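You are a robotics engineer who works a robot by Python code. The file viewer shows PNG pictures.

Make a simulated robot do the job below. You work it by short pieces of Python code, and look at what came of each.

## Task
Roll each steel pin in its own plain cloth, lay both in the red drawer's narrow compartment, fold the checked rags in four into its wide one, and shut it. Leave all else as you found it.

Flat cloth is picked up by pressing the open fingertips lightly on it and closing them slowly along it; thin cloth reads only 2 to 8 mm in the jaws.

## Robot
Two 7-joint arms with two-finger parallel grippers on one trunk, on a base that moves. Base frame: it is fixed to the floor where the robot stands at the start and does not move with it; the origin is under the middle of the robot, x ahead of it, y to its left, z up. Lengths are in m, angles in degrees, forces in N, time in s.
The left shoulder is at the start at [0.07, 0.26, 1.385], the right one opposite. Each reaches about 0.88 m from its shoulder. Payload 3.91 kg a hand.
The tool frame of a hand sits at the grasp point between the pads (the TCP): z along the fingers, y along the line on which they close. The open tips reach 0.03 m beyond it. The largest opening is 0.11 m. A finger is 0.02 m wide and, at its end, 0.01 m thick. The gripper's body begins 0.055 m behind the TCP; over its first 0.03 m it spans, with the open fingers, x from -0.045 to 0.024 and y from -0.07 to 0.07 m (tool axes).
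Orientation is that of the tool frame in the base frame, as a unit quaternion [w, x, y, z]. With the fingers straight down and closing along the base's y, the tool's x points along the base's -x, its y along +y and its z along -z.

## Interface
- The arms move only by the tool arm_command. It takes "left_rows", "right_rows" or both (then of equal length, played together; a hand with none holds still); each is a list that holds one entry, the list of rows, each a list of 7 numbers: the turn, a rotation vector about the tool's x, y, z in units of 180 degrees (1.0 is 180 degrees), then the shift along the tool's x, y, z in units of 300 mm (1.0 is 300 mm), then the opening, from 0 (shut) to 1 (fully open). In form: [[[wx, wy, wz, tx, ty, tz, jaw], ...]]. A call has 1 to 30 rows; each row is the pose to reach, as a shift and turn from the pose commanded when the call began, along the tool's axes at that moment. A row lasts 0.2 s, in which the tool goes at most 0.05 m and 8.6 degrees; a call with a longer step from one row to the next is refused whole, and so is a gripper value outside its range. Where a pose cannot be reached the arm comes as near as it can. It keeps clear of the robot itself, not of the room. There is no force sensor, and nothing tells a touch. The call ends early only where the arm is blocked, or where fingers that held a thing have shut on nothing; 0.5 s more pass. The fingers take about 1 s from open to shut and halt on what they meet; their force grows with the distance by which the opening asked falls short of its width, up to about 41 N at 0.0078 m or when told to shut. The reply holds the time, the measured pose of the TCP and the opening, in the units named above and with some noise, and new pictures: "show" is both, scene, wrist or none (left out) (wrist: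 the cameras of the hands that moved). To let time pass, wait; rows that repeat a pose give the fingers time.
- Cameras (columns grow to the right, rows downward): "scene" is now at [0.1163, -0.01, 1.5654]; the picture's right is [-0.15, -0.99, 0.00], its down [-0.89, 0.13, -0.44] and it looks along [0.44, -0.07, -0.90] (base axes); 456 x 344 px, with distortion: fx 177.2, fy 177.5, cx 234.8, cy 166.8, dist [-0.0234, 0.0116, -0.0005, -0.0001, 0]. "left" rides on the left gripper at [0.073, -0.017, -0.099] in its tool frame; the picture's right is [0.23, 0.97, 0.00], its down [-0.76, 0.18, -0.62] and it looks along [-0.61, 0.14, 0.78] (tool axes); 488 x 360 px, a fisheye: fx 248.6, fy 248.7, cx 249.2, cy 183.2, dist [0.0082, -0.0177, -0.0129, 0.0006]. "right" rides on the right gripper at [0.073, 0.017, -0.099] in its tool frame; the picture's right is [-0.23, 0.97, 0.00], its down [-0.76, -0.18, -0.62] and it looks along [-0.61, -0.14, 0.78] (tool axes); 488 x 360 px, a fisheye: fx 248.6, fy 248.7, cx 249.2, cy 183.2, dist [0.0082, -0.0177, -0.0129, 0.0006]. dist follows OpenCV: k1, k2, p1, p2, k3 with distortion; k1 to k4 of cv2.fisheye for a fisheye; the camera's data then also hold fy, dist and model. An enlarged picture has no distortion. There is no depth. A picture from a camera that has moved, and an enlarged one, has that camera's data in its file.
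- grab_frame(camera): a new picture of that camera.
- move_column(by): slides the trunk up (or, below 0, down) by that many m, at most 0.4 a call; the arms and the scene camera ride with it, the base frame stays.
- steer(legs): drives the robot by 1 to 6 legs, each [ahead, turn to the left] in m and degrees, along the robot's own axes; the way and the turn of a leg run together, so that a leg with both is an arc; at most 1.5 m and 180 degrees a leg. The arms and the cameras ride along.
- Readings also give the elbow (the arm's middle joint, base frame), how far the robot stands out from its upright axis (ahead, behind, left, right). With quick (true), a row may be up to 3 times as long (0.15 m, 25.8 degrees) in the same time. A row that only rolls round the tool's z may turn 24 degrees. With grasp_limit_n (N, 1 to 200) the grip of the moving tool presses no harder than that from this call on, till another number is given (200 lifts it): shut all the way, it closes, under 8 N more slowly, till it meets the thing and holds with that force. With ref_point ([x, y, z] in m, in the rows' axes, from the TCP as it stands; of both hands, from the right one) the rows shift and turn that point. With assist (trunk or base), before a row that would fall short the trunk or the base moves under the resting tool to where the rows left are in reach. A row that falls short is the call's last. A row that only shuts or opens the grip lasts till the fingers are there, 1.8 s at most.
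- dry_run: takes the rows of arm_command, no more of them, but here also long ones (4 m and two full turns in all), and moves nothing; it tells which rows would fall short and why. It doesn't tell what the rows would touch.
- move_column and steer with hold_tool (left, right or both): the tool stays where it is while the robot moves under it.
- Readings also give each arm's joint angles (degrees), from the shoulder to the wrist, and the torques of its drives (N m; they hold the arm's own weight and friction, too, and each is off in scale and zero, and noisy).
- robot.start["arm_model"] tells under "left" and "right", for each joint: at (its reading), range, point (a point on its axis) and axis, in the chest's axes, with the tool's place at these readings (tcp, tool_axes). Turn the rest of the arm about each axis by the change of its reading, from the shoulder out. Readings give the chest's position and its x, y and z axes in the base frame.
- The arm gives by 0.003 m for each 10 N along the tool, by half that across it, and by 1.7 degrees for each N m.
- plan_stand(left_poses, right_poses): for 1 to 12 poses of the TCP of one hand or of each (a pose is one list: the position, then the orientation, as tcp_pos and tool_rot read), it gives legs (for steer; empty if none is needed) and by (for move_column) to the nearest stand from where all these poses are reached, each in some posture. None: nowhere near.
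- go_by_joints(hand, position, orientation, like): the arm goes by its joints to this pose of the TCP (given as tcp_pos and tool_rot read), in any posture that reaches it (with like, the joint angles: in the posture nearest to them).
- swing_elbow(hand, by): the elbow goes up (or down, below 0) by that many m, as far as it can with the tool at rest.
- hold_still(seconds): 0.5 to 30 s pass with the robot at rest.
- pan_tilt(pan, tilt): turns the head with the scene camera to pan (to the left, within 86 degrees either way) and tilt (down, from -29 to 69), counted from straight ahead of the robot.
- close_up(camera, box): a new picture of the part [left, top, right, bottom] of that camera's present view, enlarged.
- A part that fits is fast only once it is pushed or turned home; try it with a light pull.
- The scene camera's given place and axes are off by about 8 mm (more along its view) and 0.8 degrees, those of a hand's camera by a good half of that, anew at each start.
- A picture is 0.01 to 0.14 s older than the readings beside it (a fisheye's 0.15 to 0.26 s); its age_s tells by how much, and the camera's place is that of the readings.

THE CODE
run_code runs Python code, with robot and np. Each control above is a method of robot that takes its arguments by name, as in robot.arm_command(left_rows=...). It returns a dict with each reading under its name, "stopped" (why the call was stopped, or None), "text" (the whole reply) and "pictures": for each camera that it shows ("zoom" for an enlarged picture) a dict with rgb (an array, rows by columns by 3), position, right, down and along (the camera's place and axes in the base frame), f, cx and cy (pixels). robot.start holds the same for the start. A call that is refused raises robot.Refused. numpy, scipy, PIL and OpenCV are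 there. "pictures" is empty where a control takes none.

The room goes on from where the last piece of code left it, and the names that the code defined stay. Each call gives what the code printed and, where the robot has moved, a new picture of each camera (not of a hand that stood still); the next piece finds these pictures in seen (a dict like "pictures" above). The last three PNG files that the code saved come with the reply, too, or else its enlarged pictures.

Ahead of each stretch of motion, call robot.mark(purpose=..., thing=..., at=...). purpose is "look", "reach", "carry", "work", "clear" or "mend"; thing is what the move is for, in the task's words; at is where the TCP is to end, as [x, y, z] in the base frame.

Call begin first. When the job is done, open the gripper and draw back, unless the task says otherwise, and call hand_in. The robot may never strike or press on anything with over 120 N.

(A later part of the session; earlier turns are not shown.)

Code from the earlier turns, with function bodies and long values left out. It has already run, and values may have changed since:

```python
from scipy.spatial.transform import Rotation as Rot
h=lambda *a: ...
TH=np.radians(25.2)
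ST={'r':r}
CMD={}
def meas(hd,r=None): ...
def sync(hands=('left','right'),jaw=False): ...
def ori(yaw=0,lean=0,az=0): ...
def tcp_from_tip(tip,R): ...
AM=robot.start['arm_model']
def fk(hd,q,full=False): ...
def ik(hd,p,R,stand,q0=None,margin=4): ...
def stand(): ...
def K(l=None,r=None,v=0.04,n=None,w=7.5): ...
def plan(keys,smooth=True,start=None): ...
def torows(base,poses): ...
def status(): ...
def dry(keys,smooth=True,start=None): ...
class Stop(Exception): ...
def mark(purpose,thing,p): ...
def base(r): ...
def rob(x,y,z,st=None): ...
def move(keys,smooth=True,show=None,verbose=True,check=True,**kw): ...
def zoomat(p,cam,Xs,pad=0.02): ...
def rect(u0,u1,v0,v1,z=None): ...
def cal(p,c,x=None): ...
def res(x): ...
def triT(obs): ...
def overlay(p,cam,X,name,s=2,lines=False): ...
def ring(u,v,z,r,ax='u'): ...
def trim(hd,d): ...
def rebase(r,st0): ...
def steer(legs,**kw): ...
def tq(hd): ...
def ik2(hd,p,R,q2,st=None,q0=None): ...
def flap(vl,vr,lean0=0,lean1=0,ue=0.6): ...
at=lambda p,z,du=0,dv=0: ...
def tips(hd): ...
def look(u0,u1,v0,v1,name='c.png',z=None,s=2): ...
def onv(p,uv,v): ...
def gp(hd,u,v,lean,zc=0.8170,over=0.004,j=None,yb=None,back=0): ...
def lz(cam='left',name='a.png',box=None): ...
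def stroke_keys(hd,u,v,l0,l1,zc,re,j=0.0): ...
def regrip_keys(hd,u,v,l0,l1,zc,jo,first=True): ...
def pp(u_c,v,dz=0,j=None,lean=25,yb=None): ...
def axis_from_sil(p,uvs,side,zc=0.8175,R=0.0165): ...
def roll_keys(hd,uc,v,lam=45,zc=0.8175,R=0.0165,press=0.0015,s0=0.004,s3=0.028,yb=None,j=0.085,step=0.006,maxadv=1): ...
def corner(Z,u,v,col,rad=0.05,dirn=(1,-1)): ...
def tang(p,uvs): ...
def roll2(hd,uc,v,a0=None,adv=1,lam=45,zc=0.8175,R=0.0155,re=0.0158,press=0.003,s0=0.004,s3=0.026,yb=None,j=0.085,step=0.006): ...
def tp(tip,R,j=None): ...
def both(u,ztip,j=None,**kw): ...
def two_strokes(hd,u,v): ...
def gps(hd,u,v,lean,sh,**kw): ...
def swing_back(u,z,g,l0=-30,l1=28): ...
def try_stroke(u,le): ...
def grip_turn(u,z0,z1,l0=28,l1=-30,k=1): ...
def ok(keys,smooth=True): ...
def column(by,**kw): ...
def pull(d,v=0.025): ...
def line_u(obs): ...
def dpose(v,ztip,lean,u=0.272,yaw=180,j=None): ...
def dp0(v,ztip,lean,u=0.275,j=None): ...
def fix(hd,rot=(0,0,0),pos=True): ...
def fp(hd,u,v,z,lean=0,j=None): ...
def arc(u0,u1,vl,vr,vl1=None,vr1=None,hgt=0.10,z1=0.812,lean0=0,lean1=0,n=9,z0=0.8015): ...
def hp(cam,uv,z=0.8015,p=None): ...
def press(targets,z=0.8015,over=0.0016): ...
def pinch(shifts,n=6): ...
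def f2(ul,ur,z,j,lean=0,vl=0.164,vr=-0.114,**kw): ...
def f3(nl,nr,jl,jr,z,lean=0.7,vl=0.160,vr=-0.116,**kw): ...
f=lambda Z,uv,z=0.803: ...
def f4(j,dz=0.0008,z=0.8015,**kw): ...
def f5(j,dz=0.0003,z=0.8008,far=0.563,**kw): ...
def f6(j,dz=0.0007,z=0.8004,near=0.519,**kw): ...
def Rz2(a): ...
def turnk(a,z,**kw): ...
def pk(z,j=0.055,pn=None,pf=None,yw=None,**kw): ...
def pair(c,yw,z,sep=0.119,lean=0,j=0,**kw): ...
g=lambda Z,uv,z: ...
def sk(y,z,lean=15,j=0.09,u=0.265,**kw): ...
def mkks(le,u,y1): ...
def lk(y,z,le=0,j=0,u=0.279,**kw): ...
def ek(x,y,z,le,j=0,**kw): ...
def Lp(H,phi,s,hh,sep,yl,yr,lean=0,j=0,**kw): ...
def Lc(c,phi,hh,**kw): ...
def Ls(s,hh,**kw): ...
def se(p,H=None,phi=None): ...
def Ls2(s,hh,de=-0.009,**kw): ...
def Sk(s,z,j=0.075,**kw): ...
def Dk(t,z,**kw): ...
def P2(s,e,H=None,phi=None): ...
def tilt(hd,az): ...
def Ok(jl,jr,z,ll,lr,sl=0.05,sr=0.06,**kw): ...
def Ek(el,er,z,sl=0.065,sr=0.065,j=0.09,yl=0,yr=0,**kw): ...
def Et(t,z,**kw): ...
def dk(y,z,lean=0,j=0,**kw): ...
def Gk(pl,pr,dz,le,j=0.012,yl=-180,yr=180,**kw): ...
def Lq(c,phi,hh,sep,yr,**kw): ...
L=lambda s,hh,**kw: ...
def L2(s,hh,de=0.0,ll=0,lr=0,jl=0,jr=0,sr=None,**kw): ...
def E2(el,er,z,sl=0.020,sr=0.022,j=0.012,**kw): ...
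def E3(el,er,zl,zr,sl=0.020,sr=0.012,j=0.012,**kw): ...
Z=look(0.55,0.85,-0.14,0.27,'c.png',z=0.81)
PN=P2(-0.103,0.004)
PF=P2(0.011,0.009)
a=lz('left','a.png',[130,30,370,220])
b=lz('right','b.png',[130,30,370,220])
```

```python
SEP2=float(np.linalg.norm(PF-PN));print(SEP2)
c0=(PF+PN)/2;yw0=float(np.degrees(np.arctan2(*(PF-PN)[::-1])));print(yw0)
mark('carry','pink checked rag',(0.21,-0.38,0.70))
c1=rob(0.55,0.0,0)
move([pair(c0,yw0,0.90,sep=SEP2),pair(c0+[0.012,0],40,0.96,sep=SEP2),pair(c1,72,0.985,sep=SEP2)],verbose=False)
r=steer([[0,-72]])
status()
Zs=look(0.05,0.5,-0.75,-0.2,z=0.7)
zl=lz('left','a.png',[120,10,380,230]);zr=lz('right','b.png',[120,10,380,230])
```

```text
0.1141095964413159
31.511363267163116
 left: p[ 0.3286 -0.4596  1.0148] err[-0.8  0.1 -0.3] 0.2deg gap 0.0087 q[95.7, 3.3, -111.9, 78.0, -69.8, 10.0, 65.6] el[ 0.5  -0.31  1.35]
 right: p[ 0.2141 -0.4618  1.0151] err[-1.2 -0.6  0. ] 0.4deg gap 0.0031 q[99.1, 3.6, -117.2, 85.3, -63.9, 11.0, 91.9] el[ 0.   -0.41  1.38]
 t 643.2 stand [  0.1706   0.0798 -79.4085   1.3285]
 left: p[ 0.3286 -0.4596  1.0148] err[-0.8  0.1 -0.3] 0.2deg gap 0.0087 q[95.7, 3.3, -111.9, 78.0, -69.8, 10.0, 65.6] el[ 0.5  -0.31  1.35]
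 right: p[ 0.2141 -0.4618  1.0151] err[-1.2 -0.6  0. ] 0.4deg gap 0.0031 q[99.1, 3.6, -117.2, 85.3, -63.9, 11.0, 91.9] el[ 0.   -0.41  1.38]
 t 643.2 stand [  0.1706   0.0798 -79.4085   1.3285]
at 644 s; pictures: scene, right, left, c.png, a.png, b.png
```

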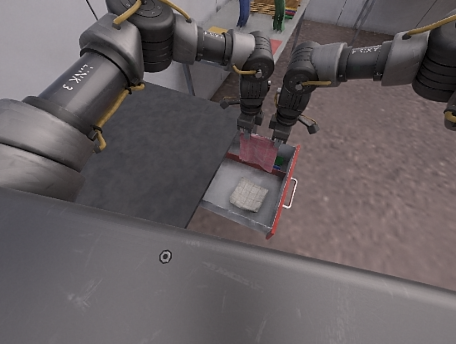

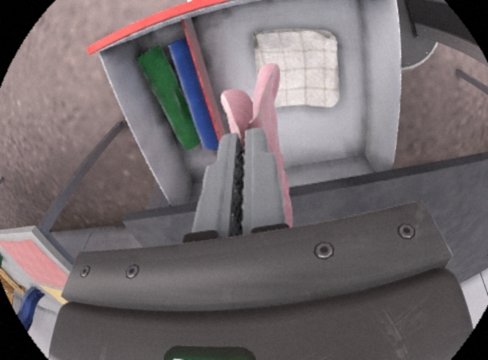

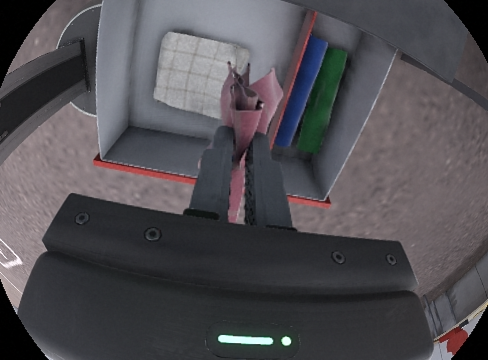

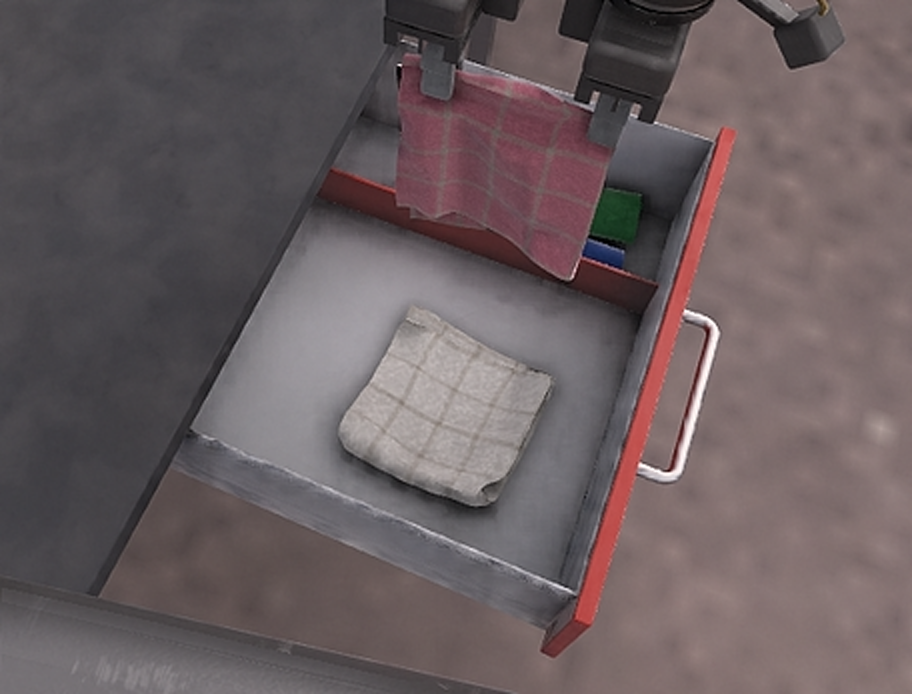

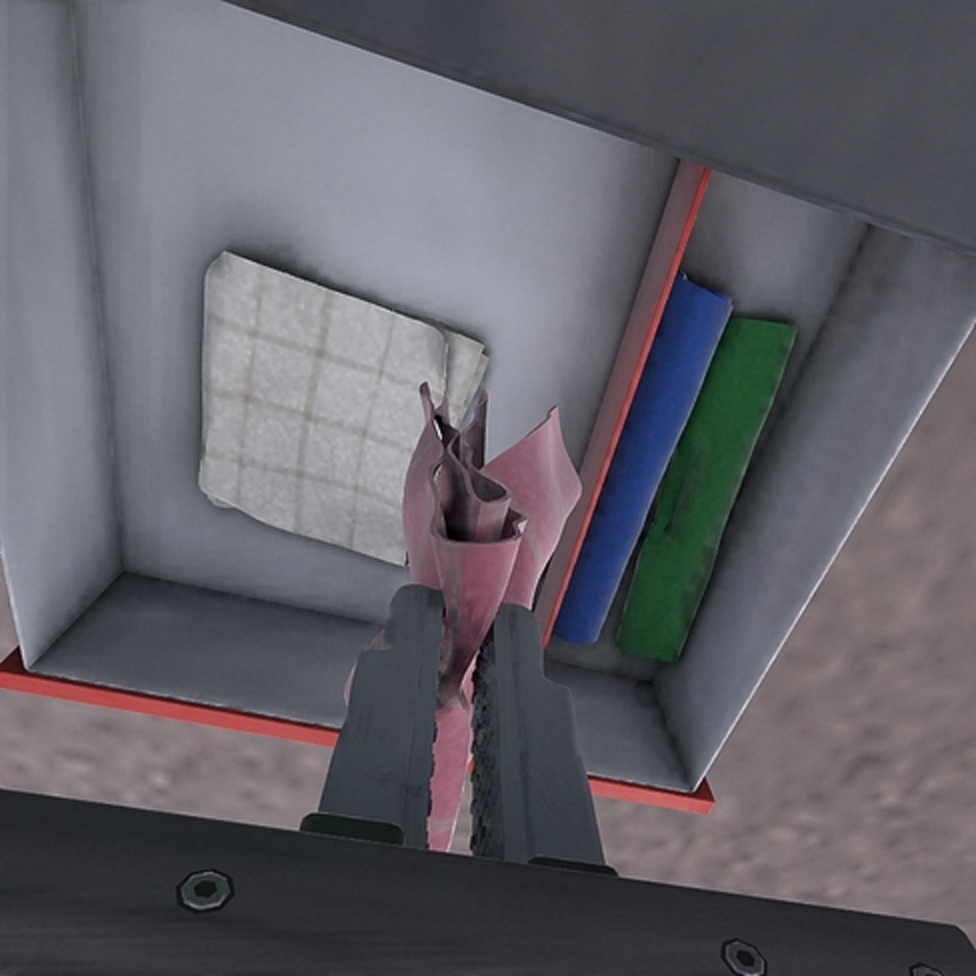

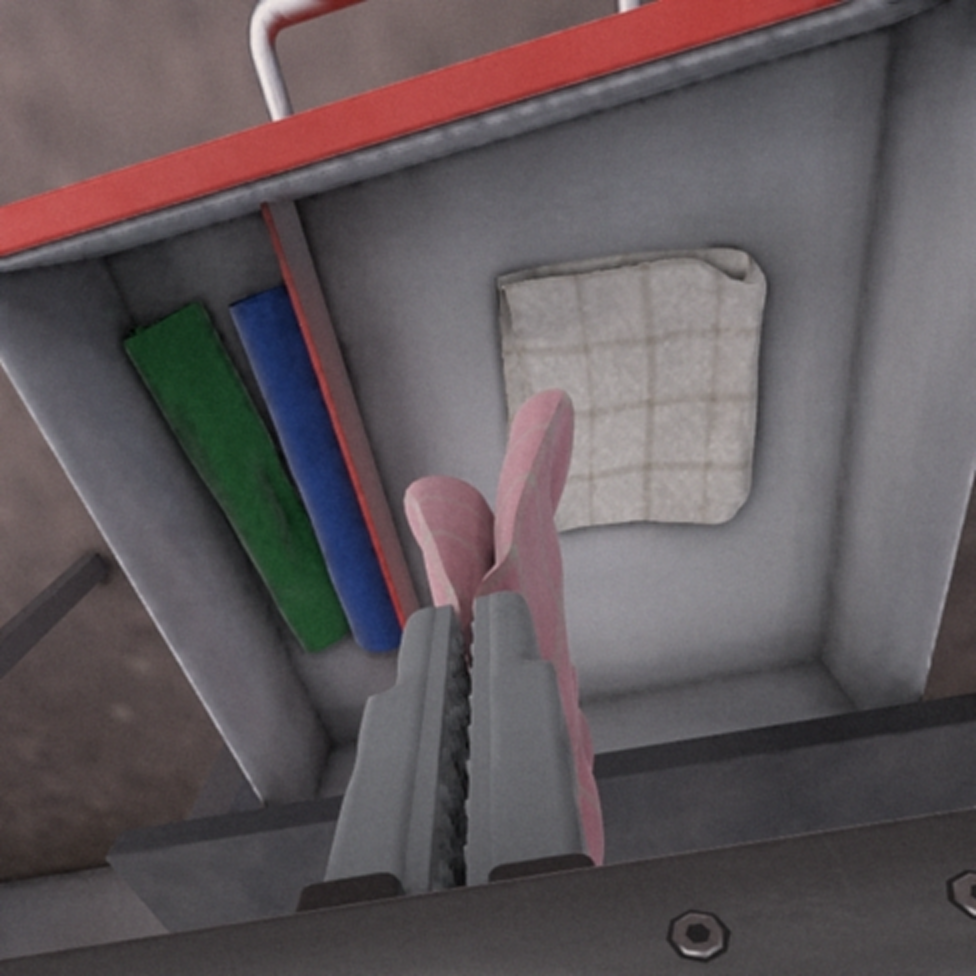

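```python
print('near half, crease corner',triT([(Zs,h(572,279)),(zr,h(558,391))]))
print('near half, hem corner',triT([(Zs,h(398,206)),(zl,h(424,383))]),triT([(Zs,h(411,218)),(zl,h(424,383))]))
print('white',[g(Zs,uv,0.633) for uv in [(413,306),(552,374),(490,505),(340,440)]])
print('white tri',triT([(Zs,h(413,306)),(zl,h(487,347))]),triT([(Zs,h(552,374)),(zr,h(499,276))]))
print('white crease', triT([(zl,h(245,392)),(zr,h(708,468))]),triT([(zl,h(318,352)),(zr,h(651,472))]),triT([(zl,h(310,413)),(zr,h(652,403))]))
Z2=look(0.19,0.37,-0.50,-0.42,'c.png',z=0.92)
```

```text
near half, crease corner (array([ 0.201 , -0.4315,  0.8441]), [0.0004, 0.0004])
near half, hem corner (array([ 0.3491, -0.4378,  0.8485]), [0.0017, 0.0017]) (array([ 0.3421, -0.4394,  0.8309]), [0.0057, 0.0057])
white [array([ 0.336, -0.466,  0.633]), array([ 0.186, -0.449,  0.633]), array([ 0.2  , -0.307,  0.633]), array([ 0.347, -0.311,  0.633])]
white tri (array([ 0.3365, -0.4669,  0.6304]), [0.0007, 0.0007]) (array([ 0.1824, -0.4455,  0.6394]), [0.0038, 0.0038])
white crease (array([ 0.2939, -0.3398,  0.6985]), [0.003, 0.003]) (array([ 0.3108, -0.3648,  0.6351]), [0.0006, 0.0006]) (array([ 0.2706, -0.3596,  0.6214]), [0.0002, 0.0002])
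at 644 s; pictures: c.png
```

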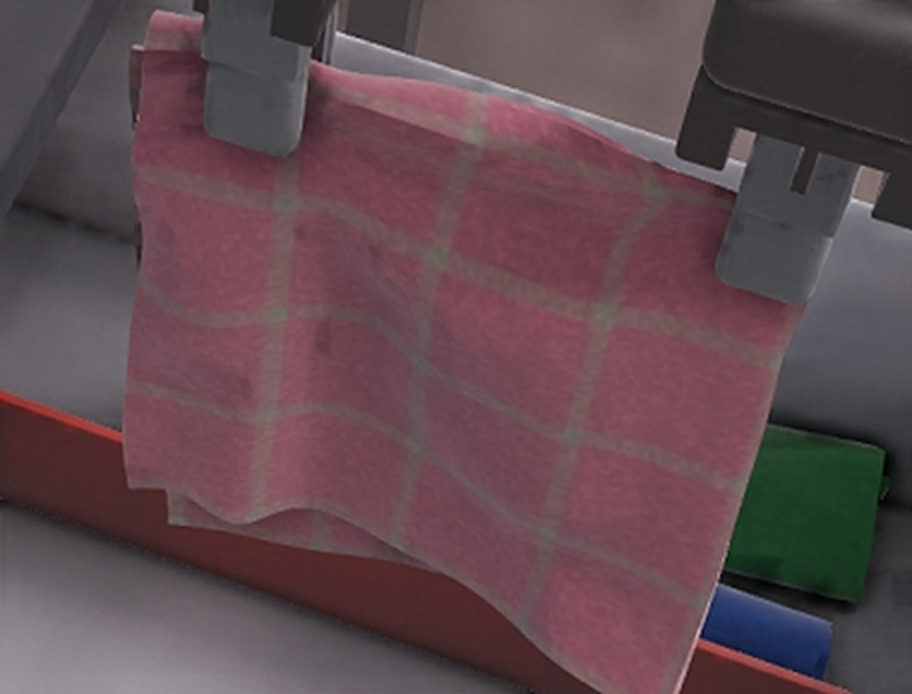

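```python
for z in (0.85,0.86,0.87): print(z,g(zl,(553,408),z),g(zl,(580,487),z+0.03),g(zr,(408,495),z),g(zl,(484,392),z))
print('divider',triT([(zr,h(265,205)),(Zs,h(657,285))]))
```

```text
0.85 [ 0.354 -0.484  0.85 ] [ 0.337 -0.496  0.88 ] [ 0.223 -0.494  0.85 ] [ 0.353 -0.458  0.85 ]
0.86 [ 0.355 -0.482  0.86 ] [ 0.34  -0.494  0.89 ] [ 0.22  -0.492  0.86 ] [ 0.355 -0.458  0.86 ]
0.87 [ 0.357 -0.481  0.87 ] [ 0.343 -0.491  0.9  ] [ 0.217 -0.49   0.87 ] [ 0.357 -0.457  0.87 ]
divider (array([ 0.1215, -0.5532,  0.6809]), [0.0004, 0.0004])
at 644 s; pictures: none, as the robot has not moved
```

```python
UC=0.269
ks=[dk(-0.503,0.88,4),dk(-0.518,0.80,8,v=0.03),dk(-0.511,0.768,8,n=2),dk(-0.474,0.752,8,n=2),dk(-0.438,0.728,8,n=2),dk(-0.403,0.70,8,n=2),dk(-0.372,0.671,8,n=2)]
move(ks)
Zs=look(0.1,0.45,-0.6,-0.22,z=0.66)
zl=lz('left','a.png',[150,30,430,250]);zr=lz('right','b.png',[70,30,350,250])
```

```text
left: p[ 0.3248 -0.3674  0.7002] err[-1.3  0.4 -0.5] 0.2deg gap 0.0087 q[60.4, 1.1, -124.7, 63.0, -41.8, -18.8, 54.8] el[ 0.48 -0.26  1.13]
 right: p[ 0.2125 -0.3697  0.7   ] err[ 0.6 -1.8 -0.7] 0.4deg gap 0.0031 q[58.7, -3.2, -123.2, 61.4, -46.9, -22.0, 78.6] el[ 0.03 -0.34  1.12]
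 t 648.0 stand [  0.1714   0.0797 -79.3959   1.3291]
at 648 s; pictures: scene, right, left, c.png, a.png, b.png
```

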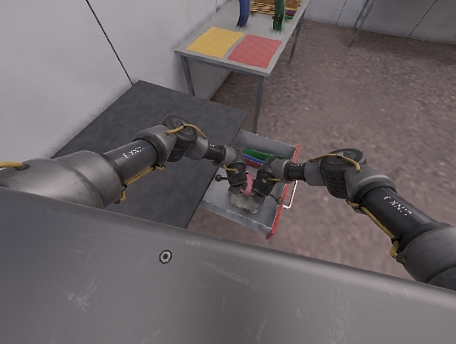

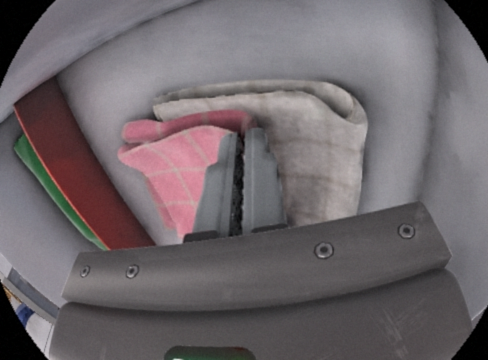

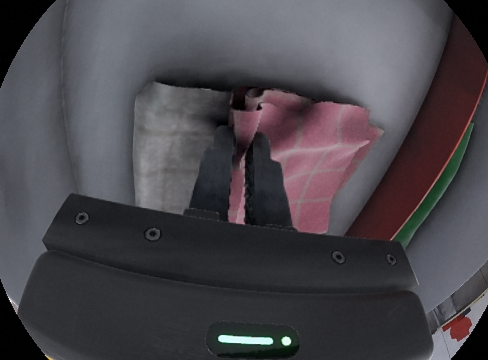

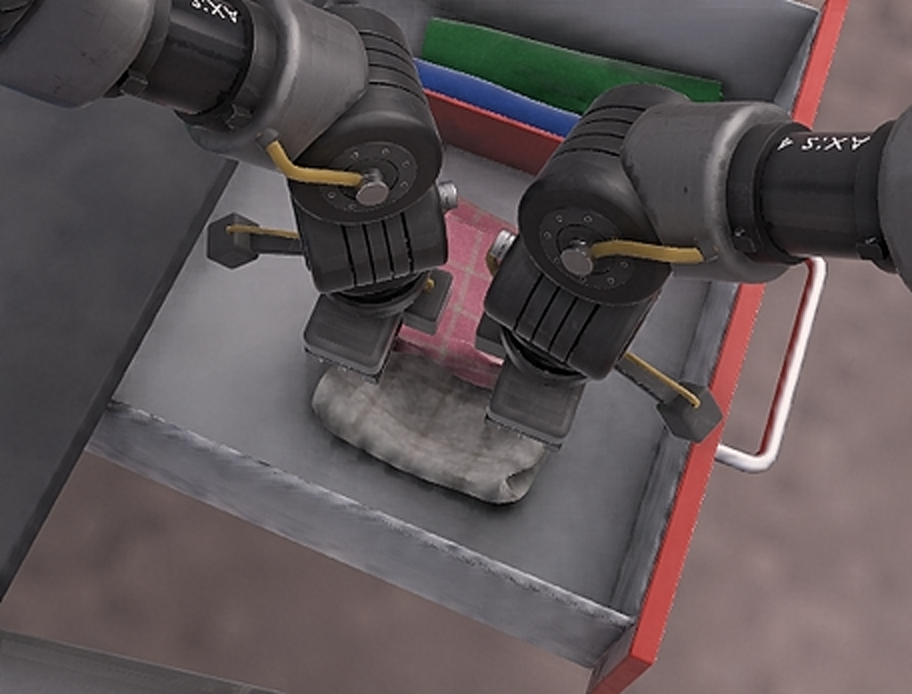

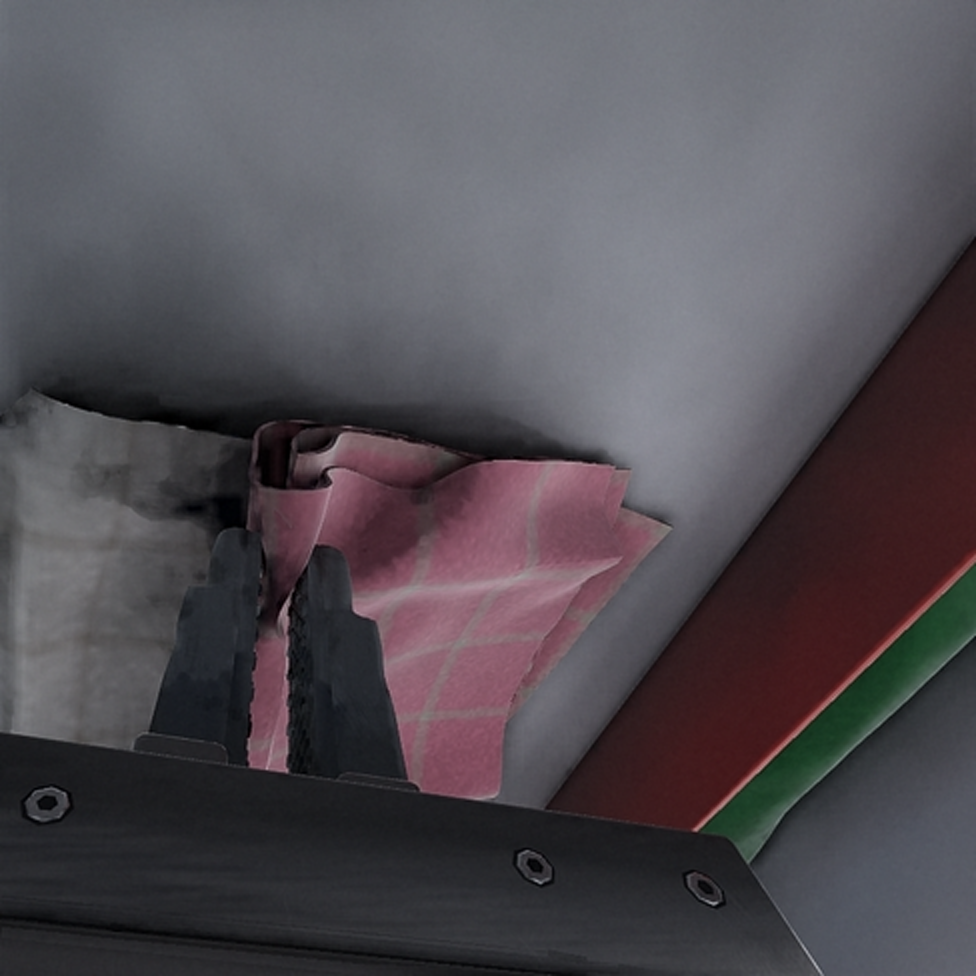

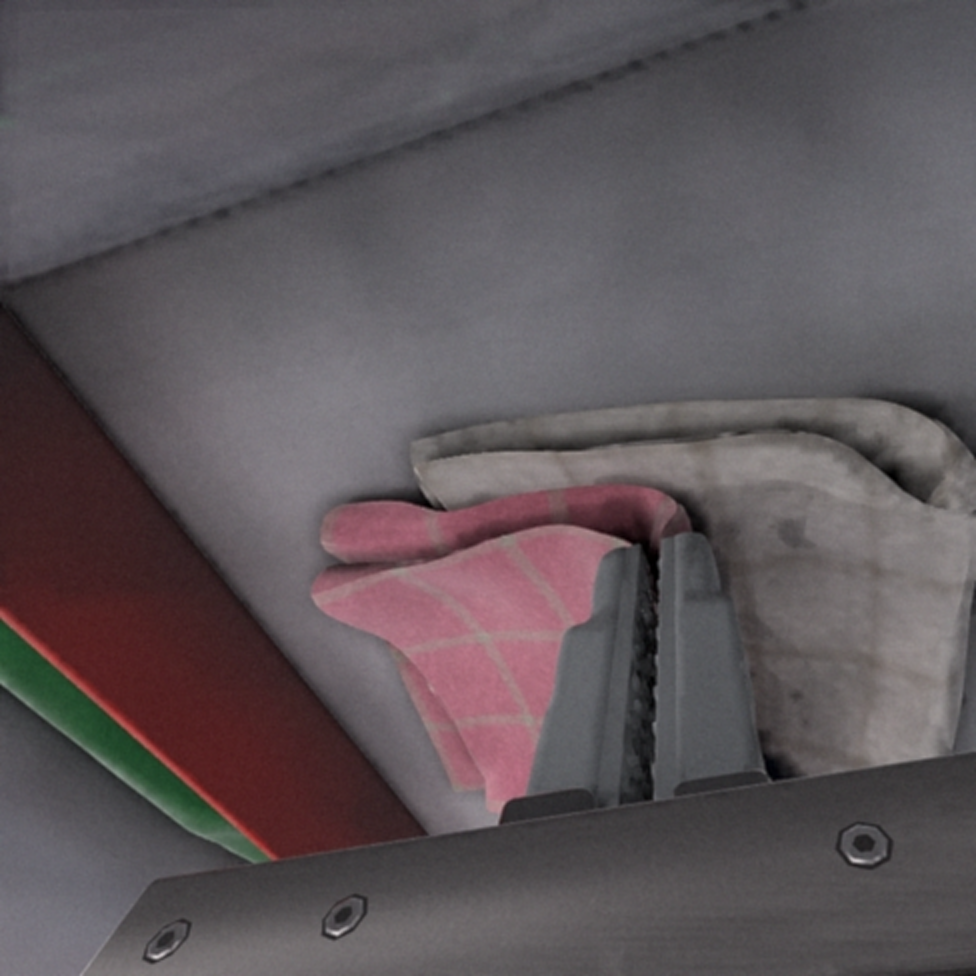

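```python
move([dk(-0.365,0.668,7,n=1),dk(-0.353,0.668,5,j=0.026,n=4),dk(-0.343,0.673,2,j=0.033,n=2)],smooth=False,verbose=False)
mark('clear','pink checked rag',(0.16,-0.36,0.93))
move([dk(-0.337,0.705,0,j=0.037,n=2),dk(-0.34,0.79,0,j=0.04),pair((0.265,-0.36),0,0.885,sep=0.2,j=0.045)])
Z1=look(0.15,0.38,-0.52,-0.26,z=0.64,name='c.png');
a=lz('left','a.png',[195,60,335,180]);b=lz('right','b.png',[165,50,305,170])
```

```text
left: p[ 0.3645 -0.3601  0.9146] err[-0.5 -0.1 -0.4] 0.3deg gap 0.0446 q[83.4, 13.7, -111.7, 97.8, -67.7, -9.3, 73.1] el[ 0.57 -0.29  1.27]
 right: p[ 0.1645 -0.361   0.9146] err[-0.5 -1.  -0.4] 0.4deg gap 0.045 q[82.2, 11.3, -111.0, 103.8, -69.6, -13.0, 102.0] el[-0.05 -0.41  1.27]
 t 652.1 stand [  0.1717   0.0797 -79.3912   1.3277]
at 652 s; pictures: scene, right, left, c.png, a.png, b.png
```

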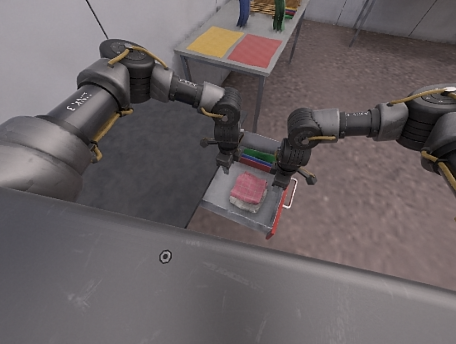

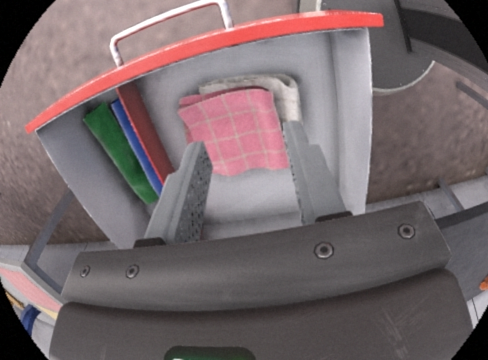

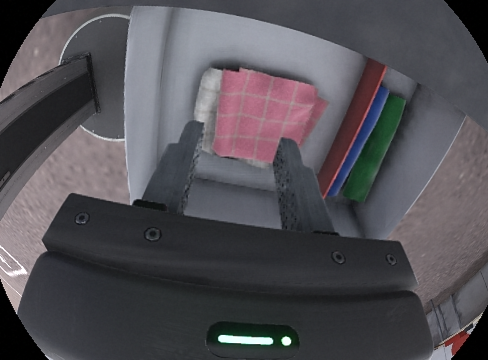

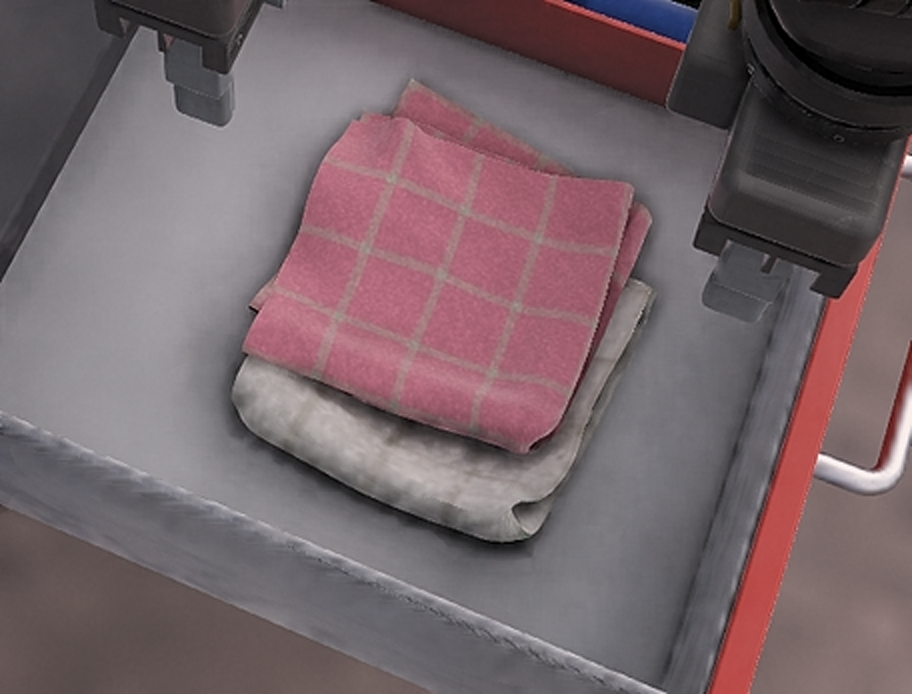

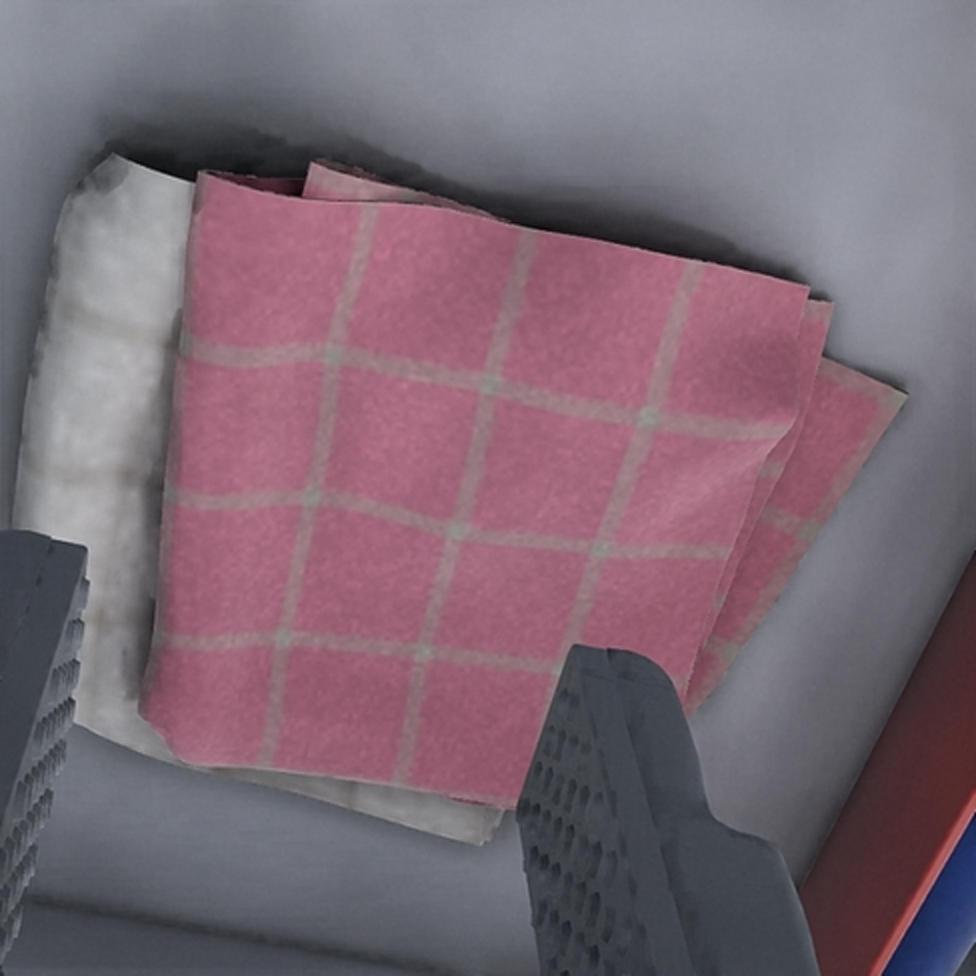

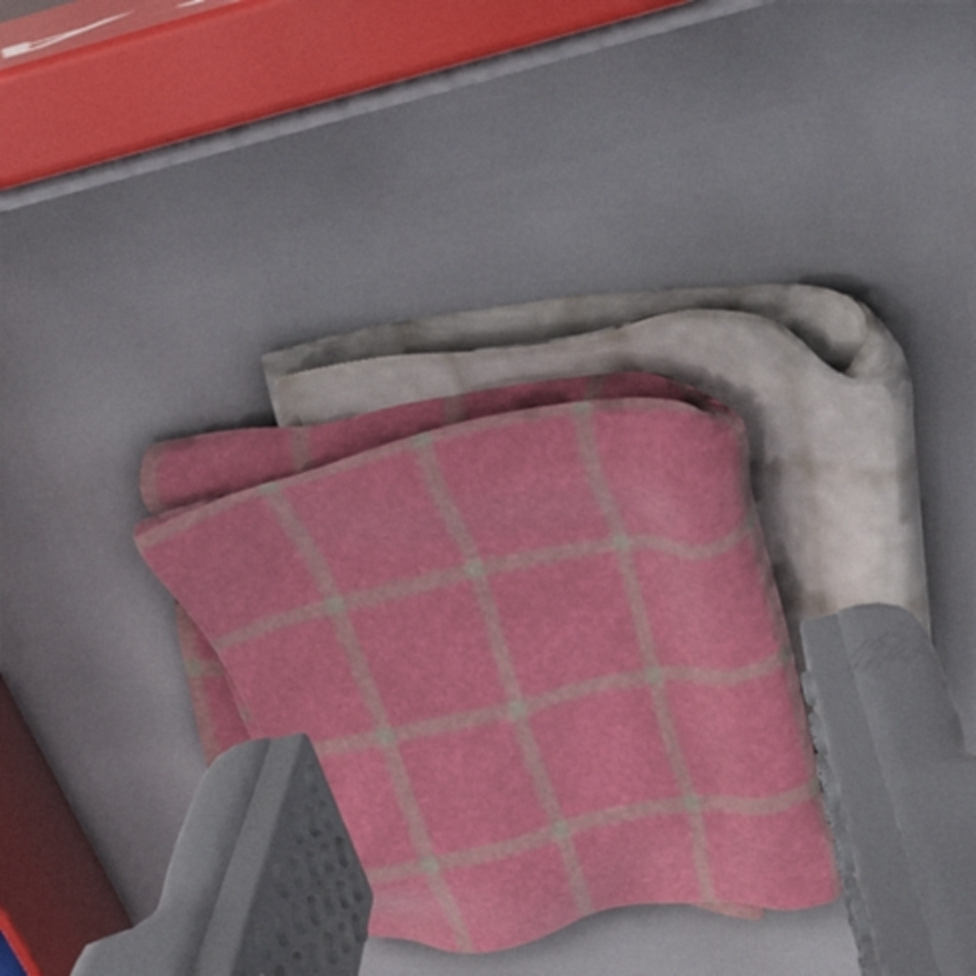

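```python
for nm,o in [('bot hem corner',[(Z1,h(414,79)),(a,h(908,394))]),('top hem corner',[(Z1,h(358,121)),(a,h(809,286))]),('2nd',[(Z1,h(364,114)),(a,h(832,303))]),
  ('top crease corner',[(Z1,h(633,184)),(b,h(136,540))]),('bot crease corner',[(Z1,h(652,218)),(b,h(143,460))]),
  ('x11',[(Z1,h(394,179)),(a,h(650,415)),(b,h(429,865))]),('x22',[(Z1,h(442,274)),(a,h(458,531)),(b,h(515,710))]),('x33',[(Z1,h(493,374)),(a,h(284,637)),(b,h(622,543))]),('x31',[(Z1,h(340,317)),(a,h(333,355)),(b,h(692,801))]),('x13',[(Z1,h(538,239)),(b,h(335,605))]),('fold corner',[(Z1,h(243,349)),(a,h(199,171))])]:
    X,e=triT(o);print(nm,X,e)
PKD=dict(Z=Z1,a=a,b=b)
```

```text
bot hem corner [ 0.3349 -0.5141  0.6245] [0.0017, 0.0017]
top hem corner [ 0.3534 -0.4795  0.6236] [0.0022, 0.0022]
2nd [ 0.3516 -0.4854  0.6242] [0.0011, 0.0011]
top crease corner [ 0.2093 -0.4889  0.6496] [0.0003, 0.0003]
bot crease corner [ 0.1952 -0.4841  0.6333] [0.0013, 0.0013]
x11 [ 0.3213 -0.4468  0.6448] [0.001, 0.0025, 0.0017]
x22 [ 0.2809 -0.4095  0.641 ] [0.0007, 0.0027, 0.002]
x33 [ 0.2411 -0.3708  0.6412] [0.0007, 0.0022, 0.0018]
x31 [ 0.3185 -0.3681  0.6443] [0.0008, 0.0023, 0.0016]
x13 [ 0.2442 -0.4516  0.6307] [0.0006, 0.0006]
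fold corner [ 0.3537 -0.3302  0.6574] [0.0016, 0.0016]
at 652 s; pictures: none, as the robot has not moved
```

```python
RT=ori(-180,25,-20)
ks=[K(l=tp((0.355,-0.43,0.78),ori(-180,17,-20),0.02)),K(l=tp((0.354,-0.468,0.69),RT,0.0)),K(l=tp((0.354,-0.472,0.648),RT,0.0),v=0.025)]
dry(ks+[K(l=tp((0.354,-0.472,0.628),RT,0.0)),K(l=tp((0.352,-0.50,0.628),RT,0.0))])
print(ik('left',*ks[-1]['left'][:2],stand(),ST['r']['left_joints'] if 'left_joints' in ST['r'] else None))
print([k_ for k_ in ST['r']])
```

```text
dry 11 : left hand would fall short: row 8, 9, 10, 11 (row 8: the arm would meet the robot's body; short by 0.021 m and 0.0 degrees; the last pose is in reach with the trunk moved by -0.2 m; with assist the robot looks for a place from which the rows are in reach)
Traceback (most recent call last):
  File "code221", line 4, in <module>
    print(ik('left',*ks[-1]['left'][:2],stand(),ST['r']['left_joints'] if 'left_joints' in ST['r'] else None))
                                        ~~~~~^^
  File "code7", line 48, in stand
    r=ST['r'];c=T(r['chest position']);ax=T(r['chest axes'][0]);return (c[0],c[1],np.degrees(np.arctan2(ax[1],ax[0])),c[2])
                ~^^^^^^^^^^^^^^^^^^^^^
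  File "code6", line 7, in T
    def T(X): return np.array(X,float)@RT
                     ~~~~~~~~~~~~~~~~~^~~
ValueError: matmul: Input operand 1 does not have enough dimensions (has 0, gufunc core with signature (n?,k),(k,m?)->(n?,m?) requires 1)
at 652 s; pictures: scene
```

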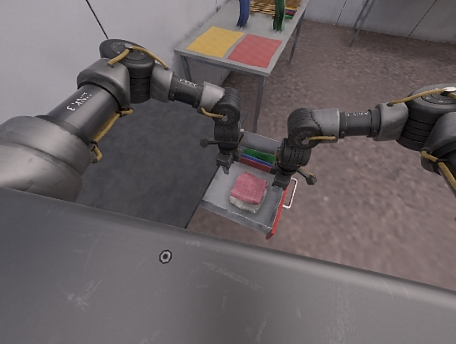

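```python
import re
RT=Rot.from_euler('z',TH).as_matrix()
st=stand();print(st)
q0=[60,1,-124,63,-42,-19,55]
for cz in (1.33,1.25,1.2,1.15):
    for R_ in (ori(-180,25,-20),ori(-180,28,-35)):
        for p in [(0.354,-0.472,0.628),(0.352,-0.50,0.628)]:
            k=tp(p,R_);print(cz,p,ik('left',k[0],k[1],(*st[:3],cz),q0))
print(np.array(AM['left']['range']))
```

```text
(np.float64(0.17166915730462332), np.float64(0.07969128202206623), np.float64(-79.39124742430262), np.float64(1.3277))
1.33 (0.354, -0.472, 0.628) (array([ 39., -17., -56.,  10.,   0., -51., -49.]), 0.0261, 5.0, array([ 0.354, -0.199,  1.065]))
1.33 (0.352, -0.5, 0.628) (array([ 40., -16., -54.,  10.,   0., -49., -50.]), 0.0402, 7.5, array([ 0.357, -0.205,  1.07 ]))
1.33 (0.354, -0.472, 0.628) (array([ 38., -16., -64.,  10.,   0., -47., -41.]), 0.0165, 2.9, array([ 0.352, -0.191,  1.058]))
1.33 (0.352, -0.5, 0.628) (array([ 39., -16., -62.,  10.,   0., -45., -43.]), 0.0307, 5.2, array([ 0.356, -0.198,  1.063]))
1.25 (0.354, -0.472, 0.628) (array([ 50., -17., -72.,  12., -37., -55., -11.]), 0.0, 0.0, array([ 0.356, -0.238,  1.029]))
1.25 (0.352, -0.5, 0.628) (array([ 46., -19., -50.,  11.,  -0., -61., -53.]), 0.0046, 1.0, array([ 0.346, -0.227,  1.019]))
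1.25 (0.354, -0.472, 0.628) (array([  55.,  -19., -122.,   20.,  -55.,  -23.,   40.]), 0.0, 0.0, array([ 0.346, -0.241,  1.037]))
1.25 (0.352, -0.5, 0.628) (array([ 50., -17., -79.,  12., -32., -50.,  -8.]), 0.0, 0.0, array([ 0.355, -0.235,  1.026]))
1.2 (0.354, -0.472, 0.628) (array([  61.,  -19., -111.,   20.,  -67.,  -24.,   35.]), 0.0, 0.0, array([ 0.347, -0.261,  1.019]))
1.2 (0.352, -0.5, 0.628) (array([ 56., -18., -71.,  11., -47., -55.,  -5.]), 0.0, 0.0, array([ 0.353, -0.259,  1.012]))
1.2 (0.354, -0.472, 0.628) (array([  66.,  -14., -127.,   43.,  -63.,  -22.,   58.]), 0.0, 0.0, array([ 0.384, -0.279,  1.037]))
1.2 (0.352, -0.5, 0.628) (array([  63.,  -19., -127.,   26.,  -60.,  -17.,   47.]), 0.0, 0.0, array([ 0.352, -0.266,  1.025]))
1.15 (0.354, -0.472, 0.628) (array([  72.,  -16., -125.,   43.,  -71.,  -12.,   57.]), 0.0, 0.0, array([ 0.378, -0.293,  1.023]))
1.15 (0.352, -0.5, 0.628) (array([  65.,  -19., -100.,   18.,  -71.,  -31.,   28.]), 0.0, 0.0, array([ 0.348, -0.276,  0.998]))
1.15 (0.354, -0.472, 0.628) (array([  73.,  -12., -125.,   56.,  -69.,  -22.,   65.]), 0.0, 0.0, array([ 0.404, -0.299,  1.029]))
1.15 (0.352, -0.5, 0.628) (array([  72.,  -15., -126.,   45.,  -66.,  -18.,   58.]), 0.0, 0.0, array([ 0.384, -0.294,  1.023]))
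[[ -66.  170.]
 [ -23.  147.]
 [-147.  147.]
 [   2.  144.]
 [ -84.   84.]
 [-115.  115.]
 [-172.  172.]]
at 652 s; pictures: none, as the robot has not moved
```

```python
for cz in (1.25,1.2):
    for yw,le,az in ((-180,28,-40),(-200,30,-50),(-215,30,-50),(-200,35,-60),(-180,32,-50)):
        R_=ori(yw,le,az)
        cam=np.array([R_.apply(c_) for c_ in [(0.12,-0.017,-0.14),(0.10,-0.035,-0.11),(0.10,0.0,-0.11),(0.10,-0.035,-0.17)]])
        body=np.array([R_.apply((x_,y_,z_)) for x_ in(-0.045,0.024) for y_ in (-0.07,0.07) for z_ in (-0.085,-0.115)])
        k=tp((0.352,-0.50,0.628),R_);print(cz,yw,le,az,ik('left',k[0],k[1],(*st[:3],cz),q0)[:3],'cam du',cam[:,0].max().round(3),'body du',body[:,0].max().round(3),'low',body[body[:,2].argmin()].round(3),'far',body[body[:,1].argmin()].round(3))
print(ST['r']['text'][:1500])
```

```text
1.25 -180 28 -40 (array([ 52., -17., -94.,  13., -41., -40.,   9.]), 0.0, 0.0) cam du 0.062 body du -0.004 low [-0.068  0.09   0.038] far [-0.077 -0.044  0.08 ]
1.25 -200 30 -50 (array([  59.,  -18., -137.,   28.,  -47.,  -17.,   34.]), 0.0, 0.0) cam du 0.065 body du 0.02 low [-0.039  0.106  0.037] far [-0.034 -0.036  0.102]
1.25 -215 30 -50 (array([  59.,  -18., -138.,   28.,  -47.,  -16.,   19.]), 0.0, 0.0) cam du 0.059 body du 0.032 low [-0.019  0.109  0.043] far [-0.051 -0.034  0.094]
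1.25 -200 35 -60 (array([  61.,  -13., -139.,   42.,  -42.,  -28.,   40.]), 0.0, 0.0) cam du 0.071 body du 0.025 low [-0.036  0.111  0.024] far [-0.031 -0.022  0.106]
1.25 -180 32 -50 (array([  57.,  -16., -129.,   28.,  -47.,  -25.,   47.]), 0.0, 0.0) cam du 0.066 body du -0.001 low [-0.066  0.095  0.028] far [-0.076 -0.033  0.085]
1.2 -180 28 -40 (array([  65.,  -16., -128.,   36.,  -59.,  -19.,   52.]), 0.0, 0.0) cam du 0.062 body du -0.004 low [-0.068  0.09   0.038] far [-0.077 -0.044  0.08 ]
1.2 -200 30 -50 (array([  68.,  -13., -133.,   48.,  -54.,  -22.,   42.]), 0.0, 0.0) cam du 0.065 body du 0.02 low [-0.039  0.106  0.037] far [-0.034 -0.036  0.102]
1.2 -215 30 -50 (array([  69.,  -14., -137.,   48.,  -53.,  -20.,   30.]), 0.0, 0.0) cam du 0.059 body du 0.032 low [-0.019  0.109  0.043] far [-0.051 -0.034  0.094]
1.2 -200 35 -60 (array([  69.,  -10., -135.,   57.,  -49.,  -33.,   47.]), 0.0, 0.0) cam du 0.071 body du 0.025 low [-0.036  0.111  0.024] far [-0.031 -0.022  0.106]
1.2 -180 32 -50 (array([  66.,  -12., -127.,   47.,  -55.,  -29.,   58.]), 0.0, 0.0) cam du 0.066 body du -0.001 low [-0.066  0.095  0.028] far [-0.076 -0.033  0.085]
time_s: 652.1
left_tcp_pos: [0.4831, -0.1706, 0.9146]
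left_tool_rot: [-0.002, 0.976, 0.22, -0.001]
left_finger_gap: 0.0446
left_joint angles: [83.4, 13.7, -111.7, 97.8, -67.7, -9.3, 73.1]
left_joint torques: [21.68, 0.05, 7.37, 0.81, -0.04, 0.08, -0.12]
left_elbow: [0.64, -0.023, 1.273]
right_tcp_pos: [0.3026, -0.2566, 0.9146]
right_tool_rot: [0.002, -0.22, 0.976, -0.002]
right_finger_gap: 0.045
right_joint angles: [82.2, 11.3, -111.0, 103.8, -69.6, -13.0, 102.0]
right_joint torques: [17.76, -0.34, 7.56, 0.72, 0.01, 0.05, -0.04]
right_elbow: [0.131, -0.392, 1.266]
left joints allow a turn about the tool's z of: [250.0, -100.0]
right joints allow a turn about the tool's z of: [70.0, -280.0]
trunk travel left (down, up): [-0.839, 0.101]
robot x, y, heading: [0.1218, 0.1474, -54.1]
stands out: [0.53, 0.28, 0.39, 0.37]
chest position: [0.1214, 0.1452, 1.3277]
chest axes: [[0.5851, -0.811, -0.0006], [0.811, 0.5851, -0.0002], [0.0005, -0.0004, 1.0]]
head pan, tilt: [12.0, 60.0]
at 652 s; pictures: none, as the robot has not moved
```

```python
RQ=ori(-220,30,-45)
ks=[K(l=tp((0.352,-0.43,0.73),ori(-205,19,-45),0.02),w=8.3),K(l=tp((0.354,-0.466,0.675),RQ,0.0),w=8.3),K(l=tp((0.354,-0.471,0.646),RQ,0.0),v=0.025)]
s0={hd_:(CMD[hd_][0]-[0,0,0.12],CMD[hd_][1],CMD[hd_][2]) for hd_ in CMD}
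for p,R_,j in plan(ks,True,s0)['left']:
    cam=np.array([p+R_.apply(c_) for c_ in [(0.12,-0.017,-0.11),(0.10,-0.035,-0.08),(0.10,0.0,-0.08),(0.10,-0.035,-0.14)]])
    print(np.round(p,3),np.min(np.hypot(np.maximum(0.433-cam[:,0],0),np.maximum(cam[:,2]-0.80,0))).round(3))
mark('mend','pink checked rag: level its corners',ks[-1]['left'][0])
column(-0.12)
move(ks)
a=lz('left','a.png',[130,30,370,220]);b=lz('right','b.png',[130,30,370,220])
```

```text
[ 0.358 -0.378  0.79 ] 0.075
[ 0.352 -0.395  0.781] 0.072
[ 0.347 -0.41   0.771] 0.067
[ 0.345 -0.423  0.758] 0.061
[ 0.344 -0.436  0.742] 0.051
[ 0.344 -0.448  0.72 ] 0.039
[ 0.343 -0.455  0.701] 0.034
[ 0.343 -0.459  0.686] 0.028
[ 0.343 -0.46   0.672] 0.028
 left: p[ 0.3647 -0.3596  0.7956] err[ 0.1 -0.5 -0.2] 0.3deg gap 0.0446 q[83.8, 13.6, -112.5, 97.9, -66.9, -9.0, 73.3] el[ 0.57 -0.29  1.16]
 right: p[ 0.1642 -0.3608  0.7957] err[-0.4 -1.8 -0.1] 0.4deg gap 0.045 q[82.1, 11.4, -110.8, 103.7, -69.9, -13.1, 101.8] el[-0.05 -0.41  1.15]
 t 654.2 stand [  0.1713   0.0806 -79.3959   1.2085]
 left: p[ 0.343  -0.461   0.6715] err[-0.3 -0.6 -0.5] 0.3deg gap 0.0 q[67.3, -9.1, -122.8, 54.6, -62.1, -31.9, 21.5] el[ 0.42 -0.28  1.05]
 right: p[ 0.1648 -0.361   0.795 ] err[ 0.1 -1.9 -0.8] 0.4deg gap 0.045 q[82.0, 11.3, -110.8, 103.6, -69.8, -13.1, 101.8] el[-0.05 -0.41  1.14]
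 t 656.4 stand [  0.1715   0.0801 -79.3959   1.2088]
at 656 s; pictures: scene, right, left, a.png, b.png
```

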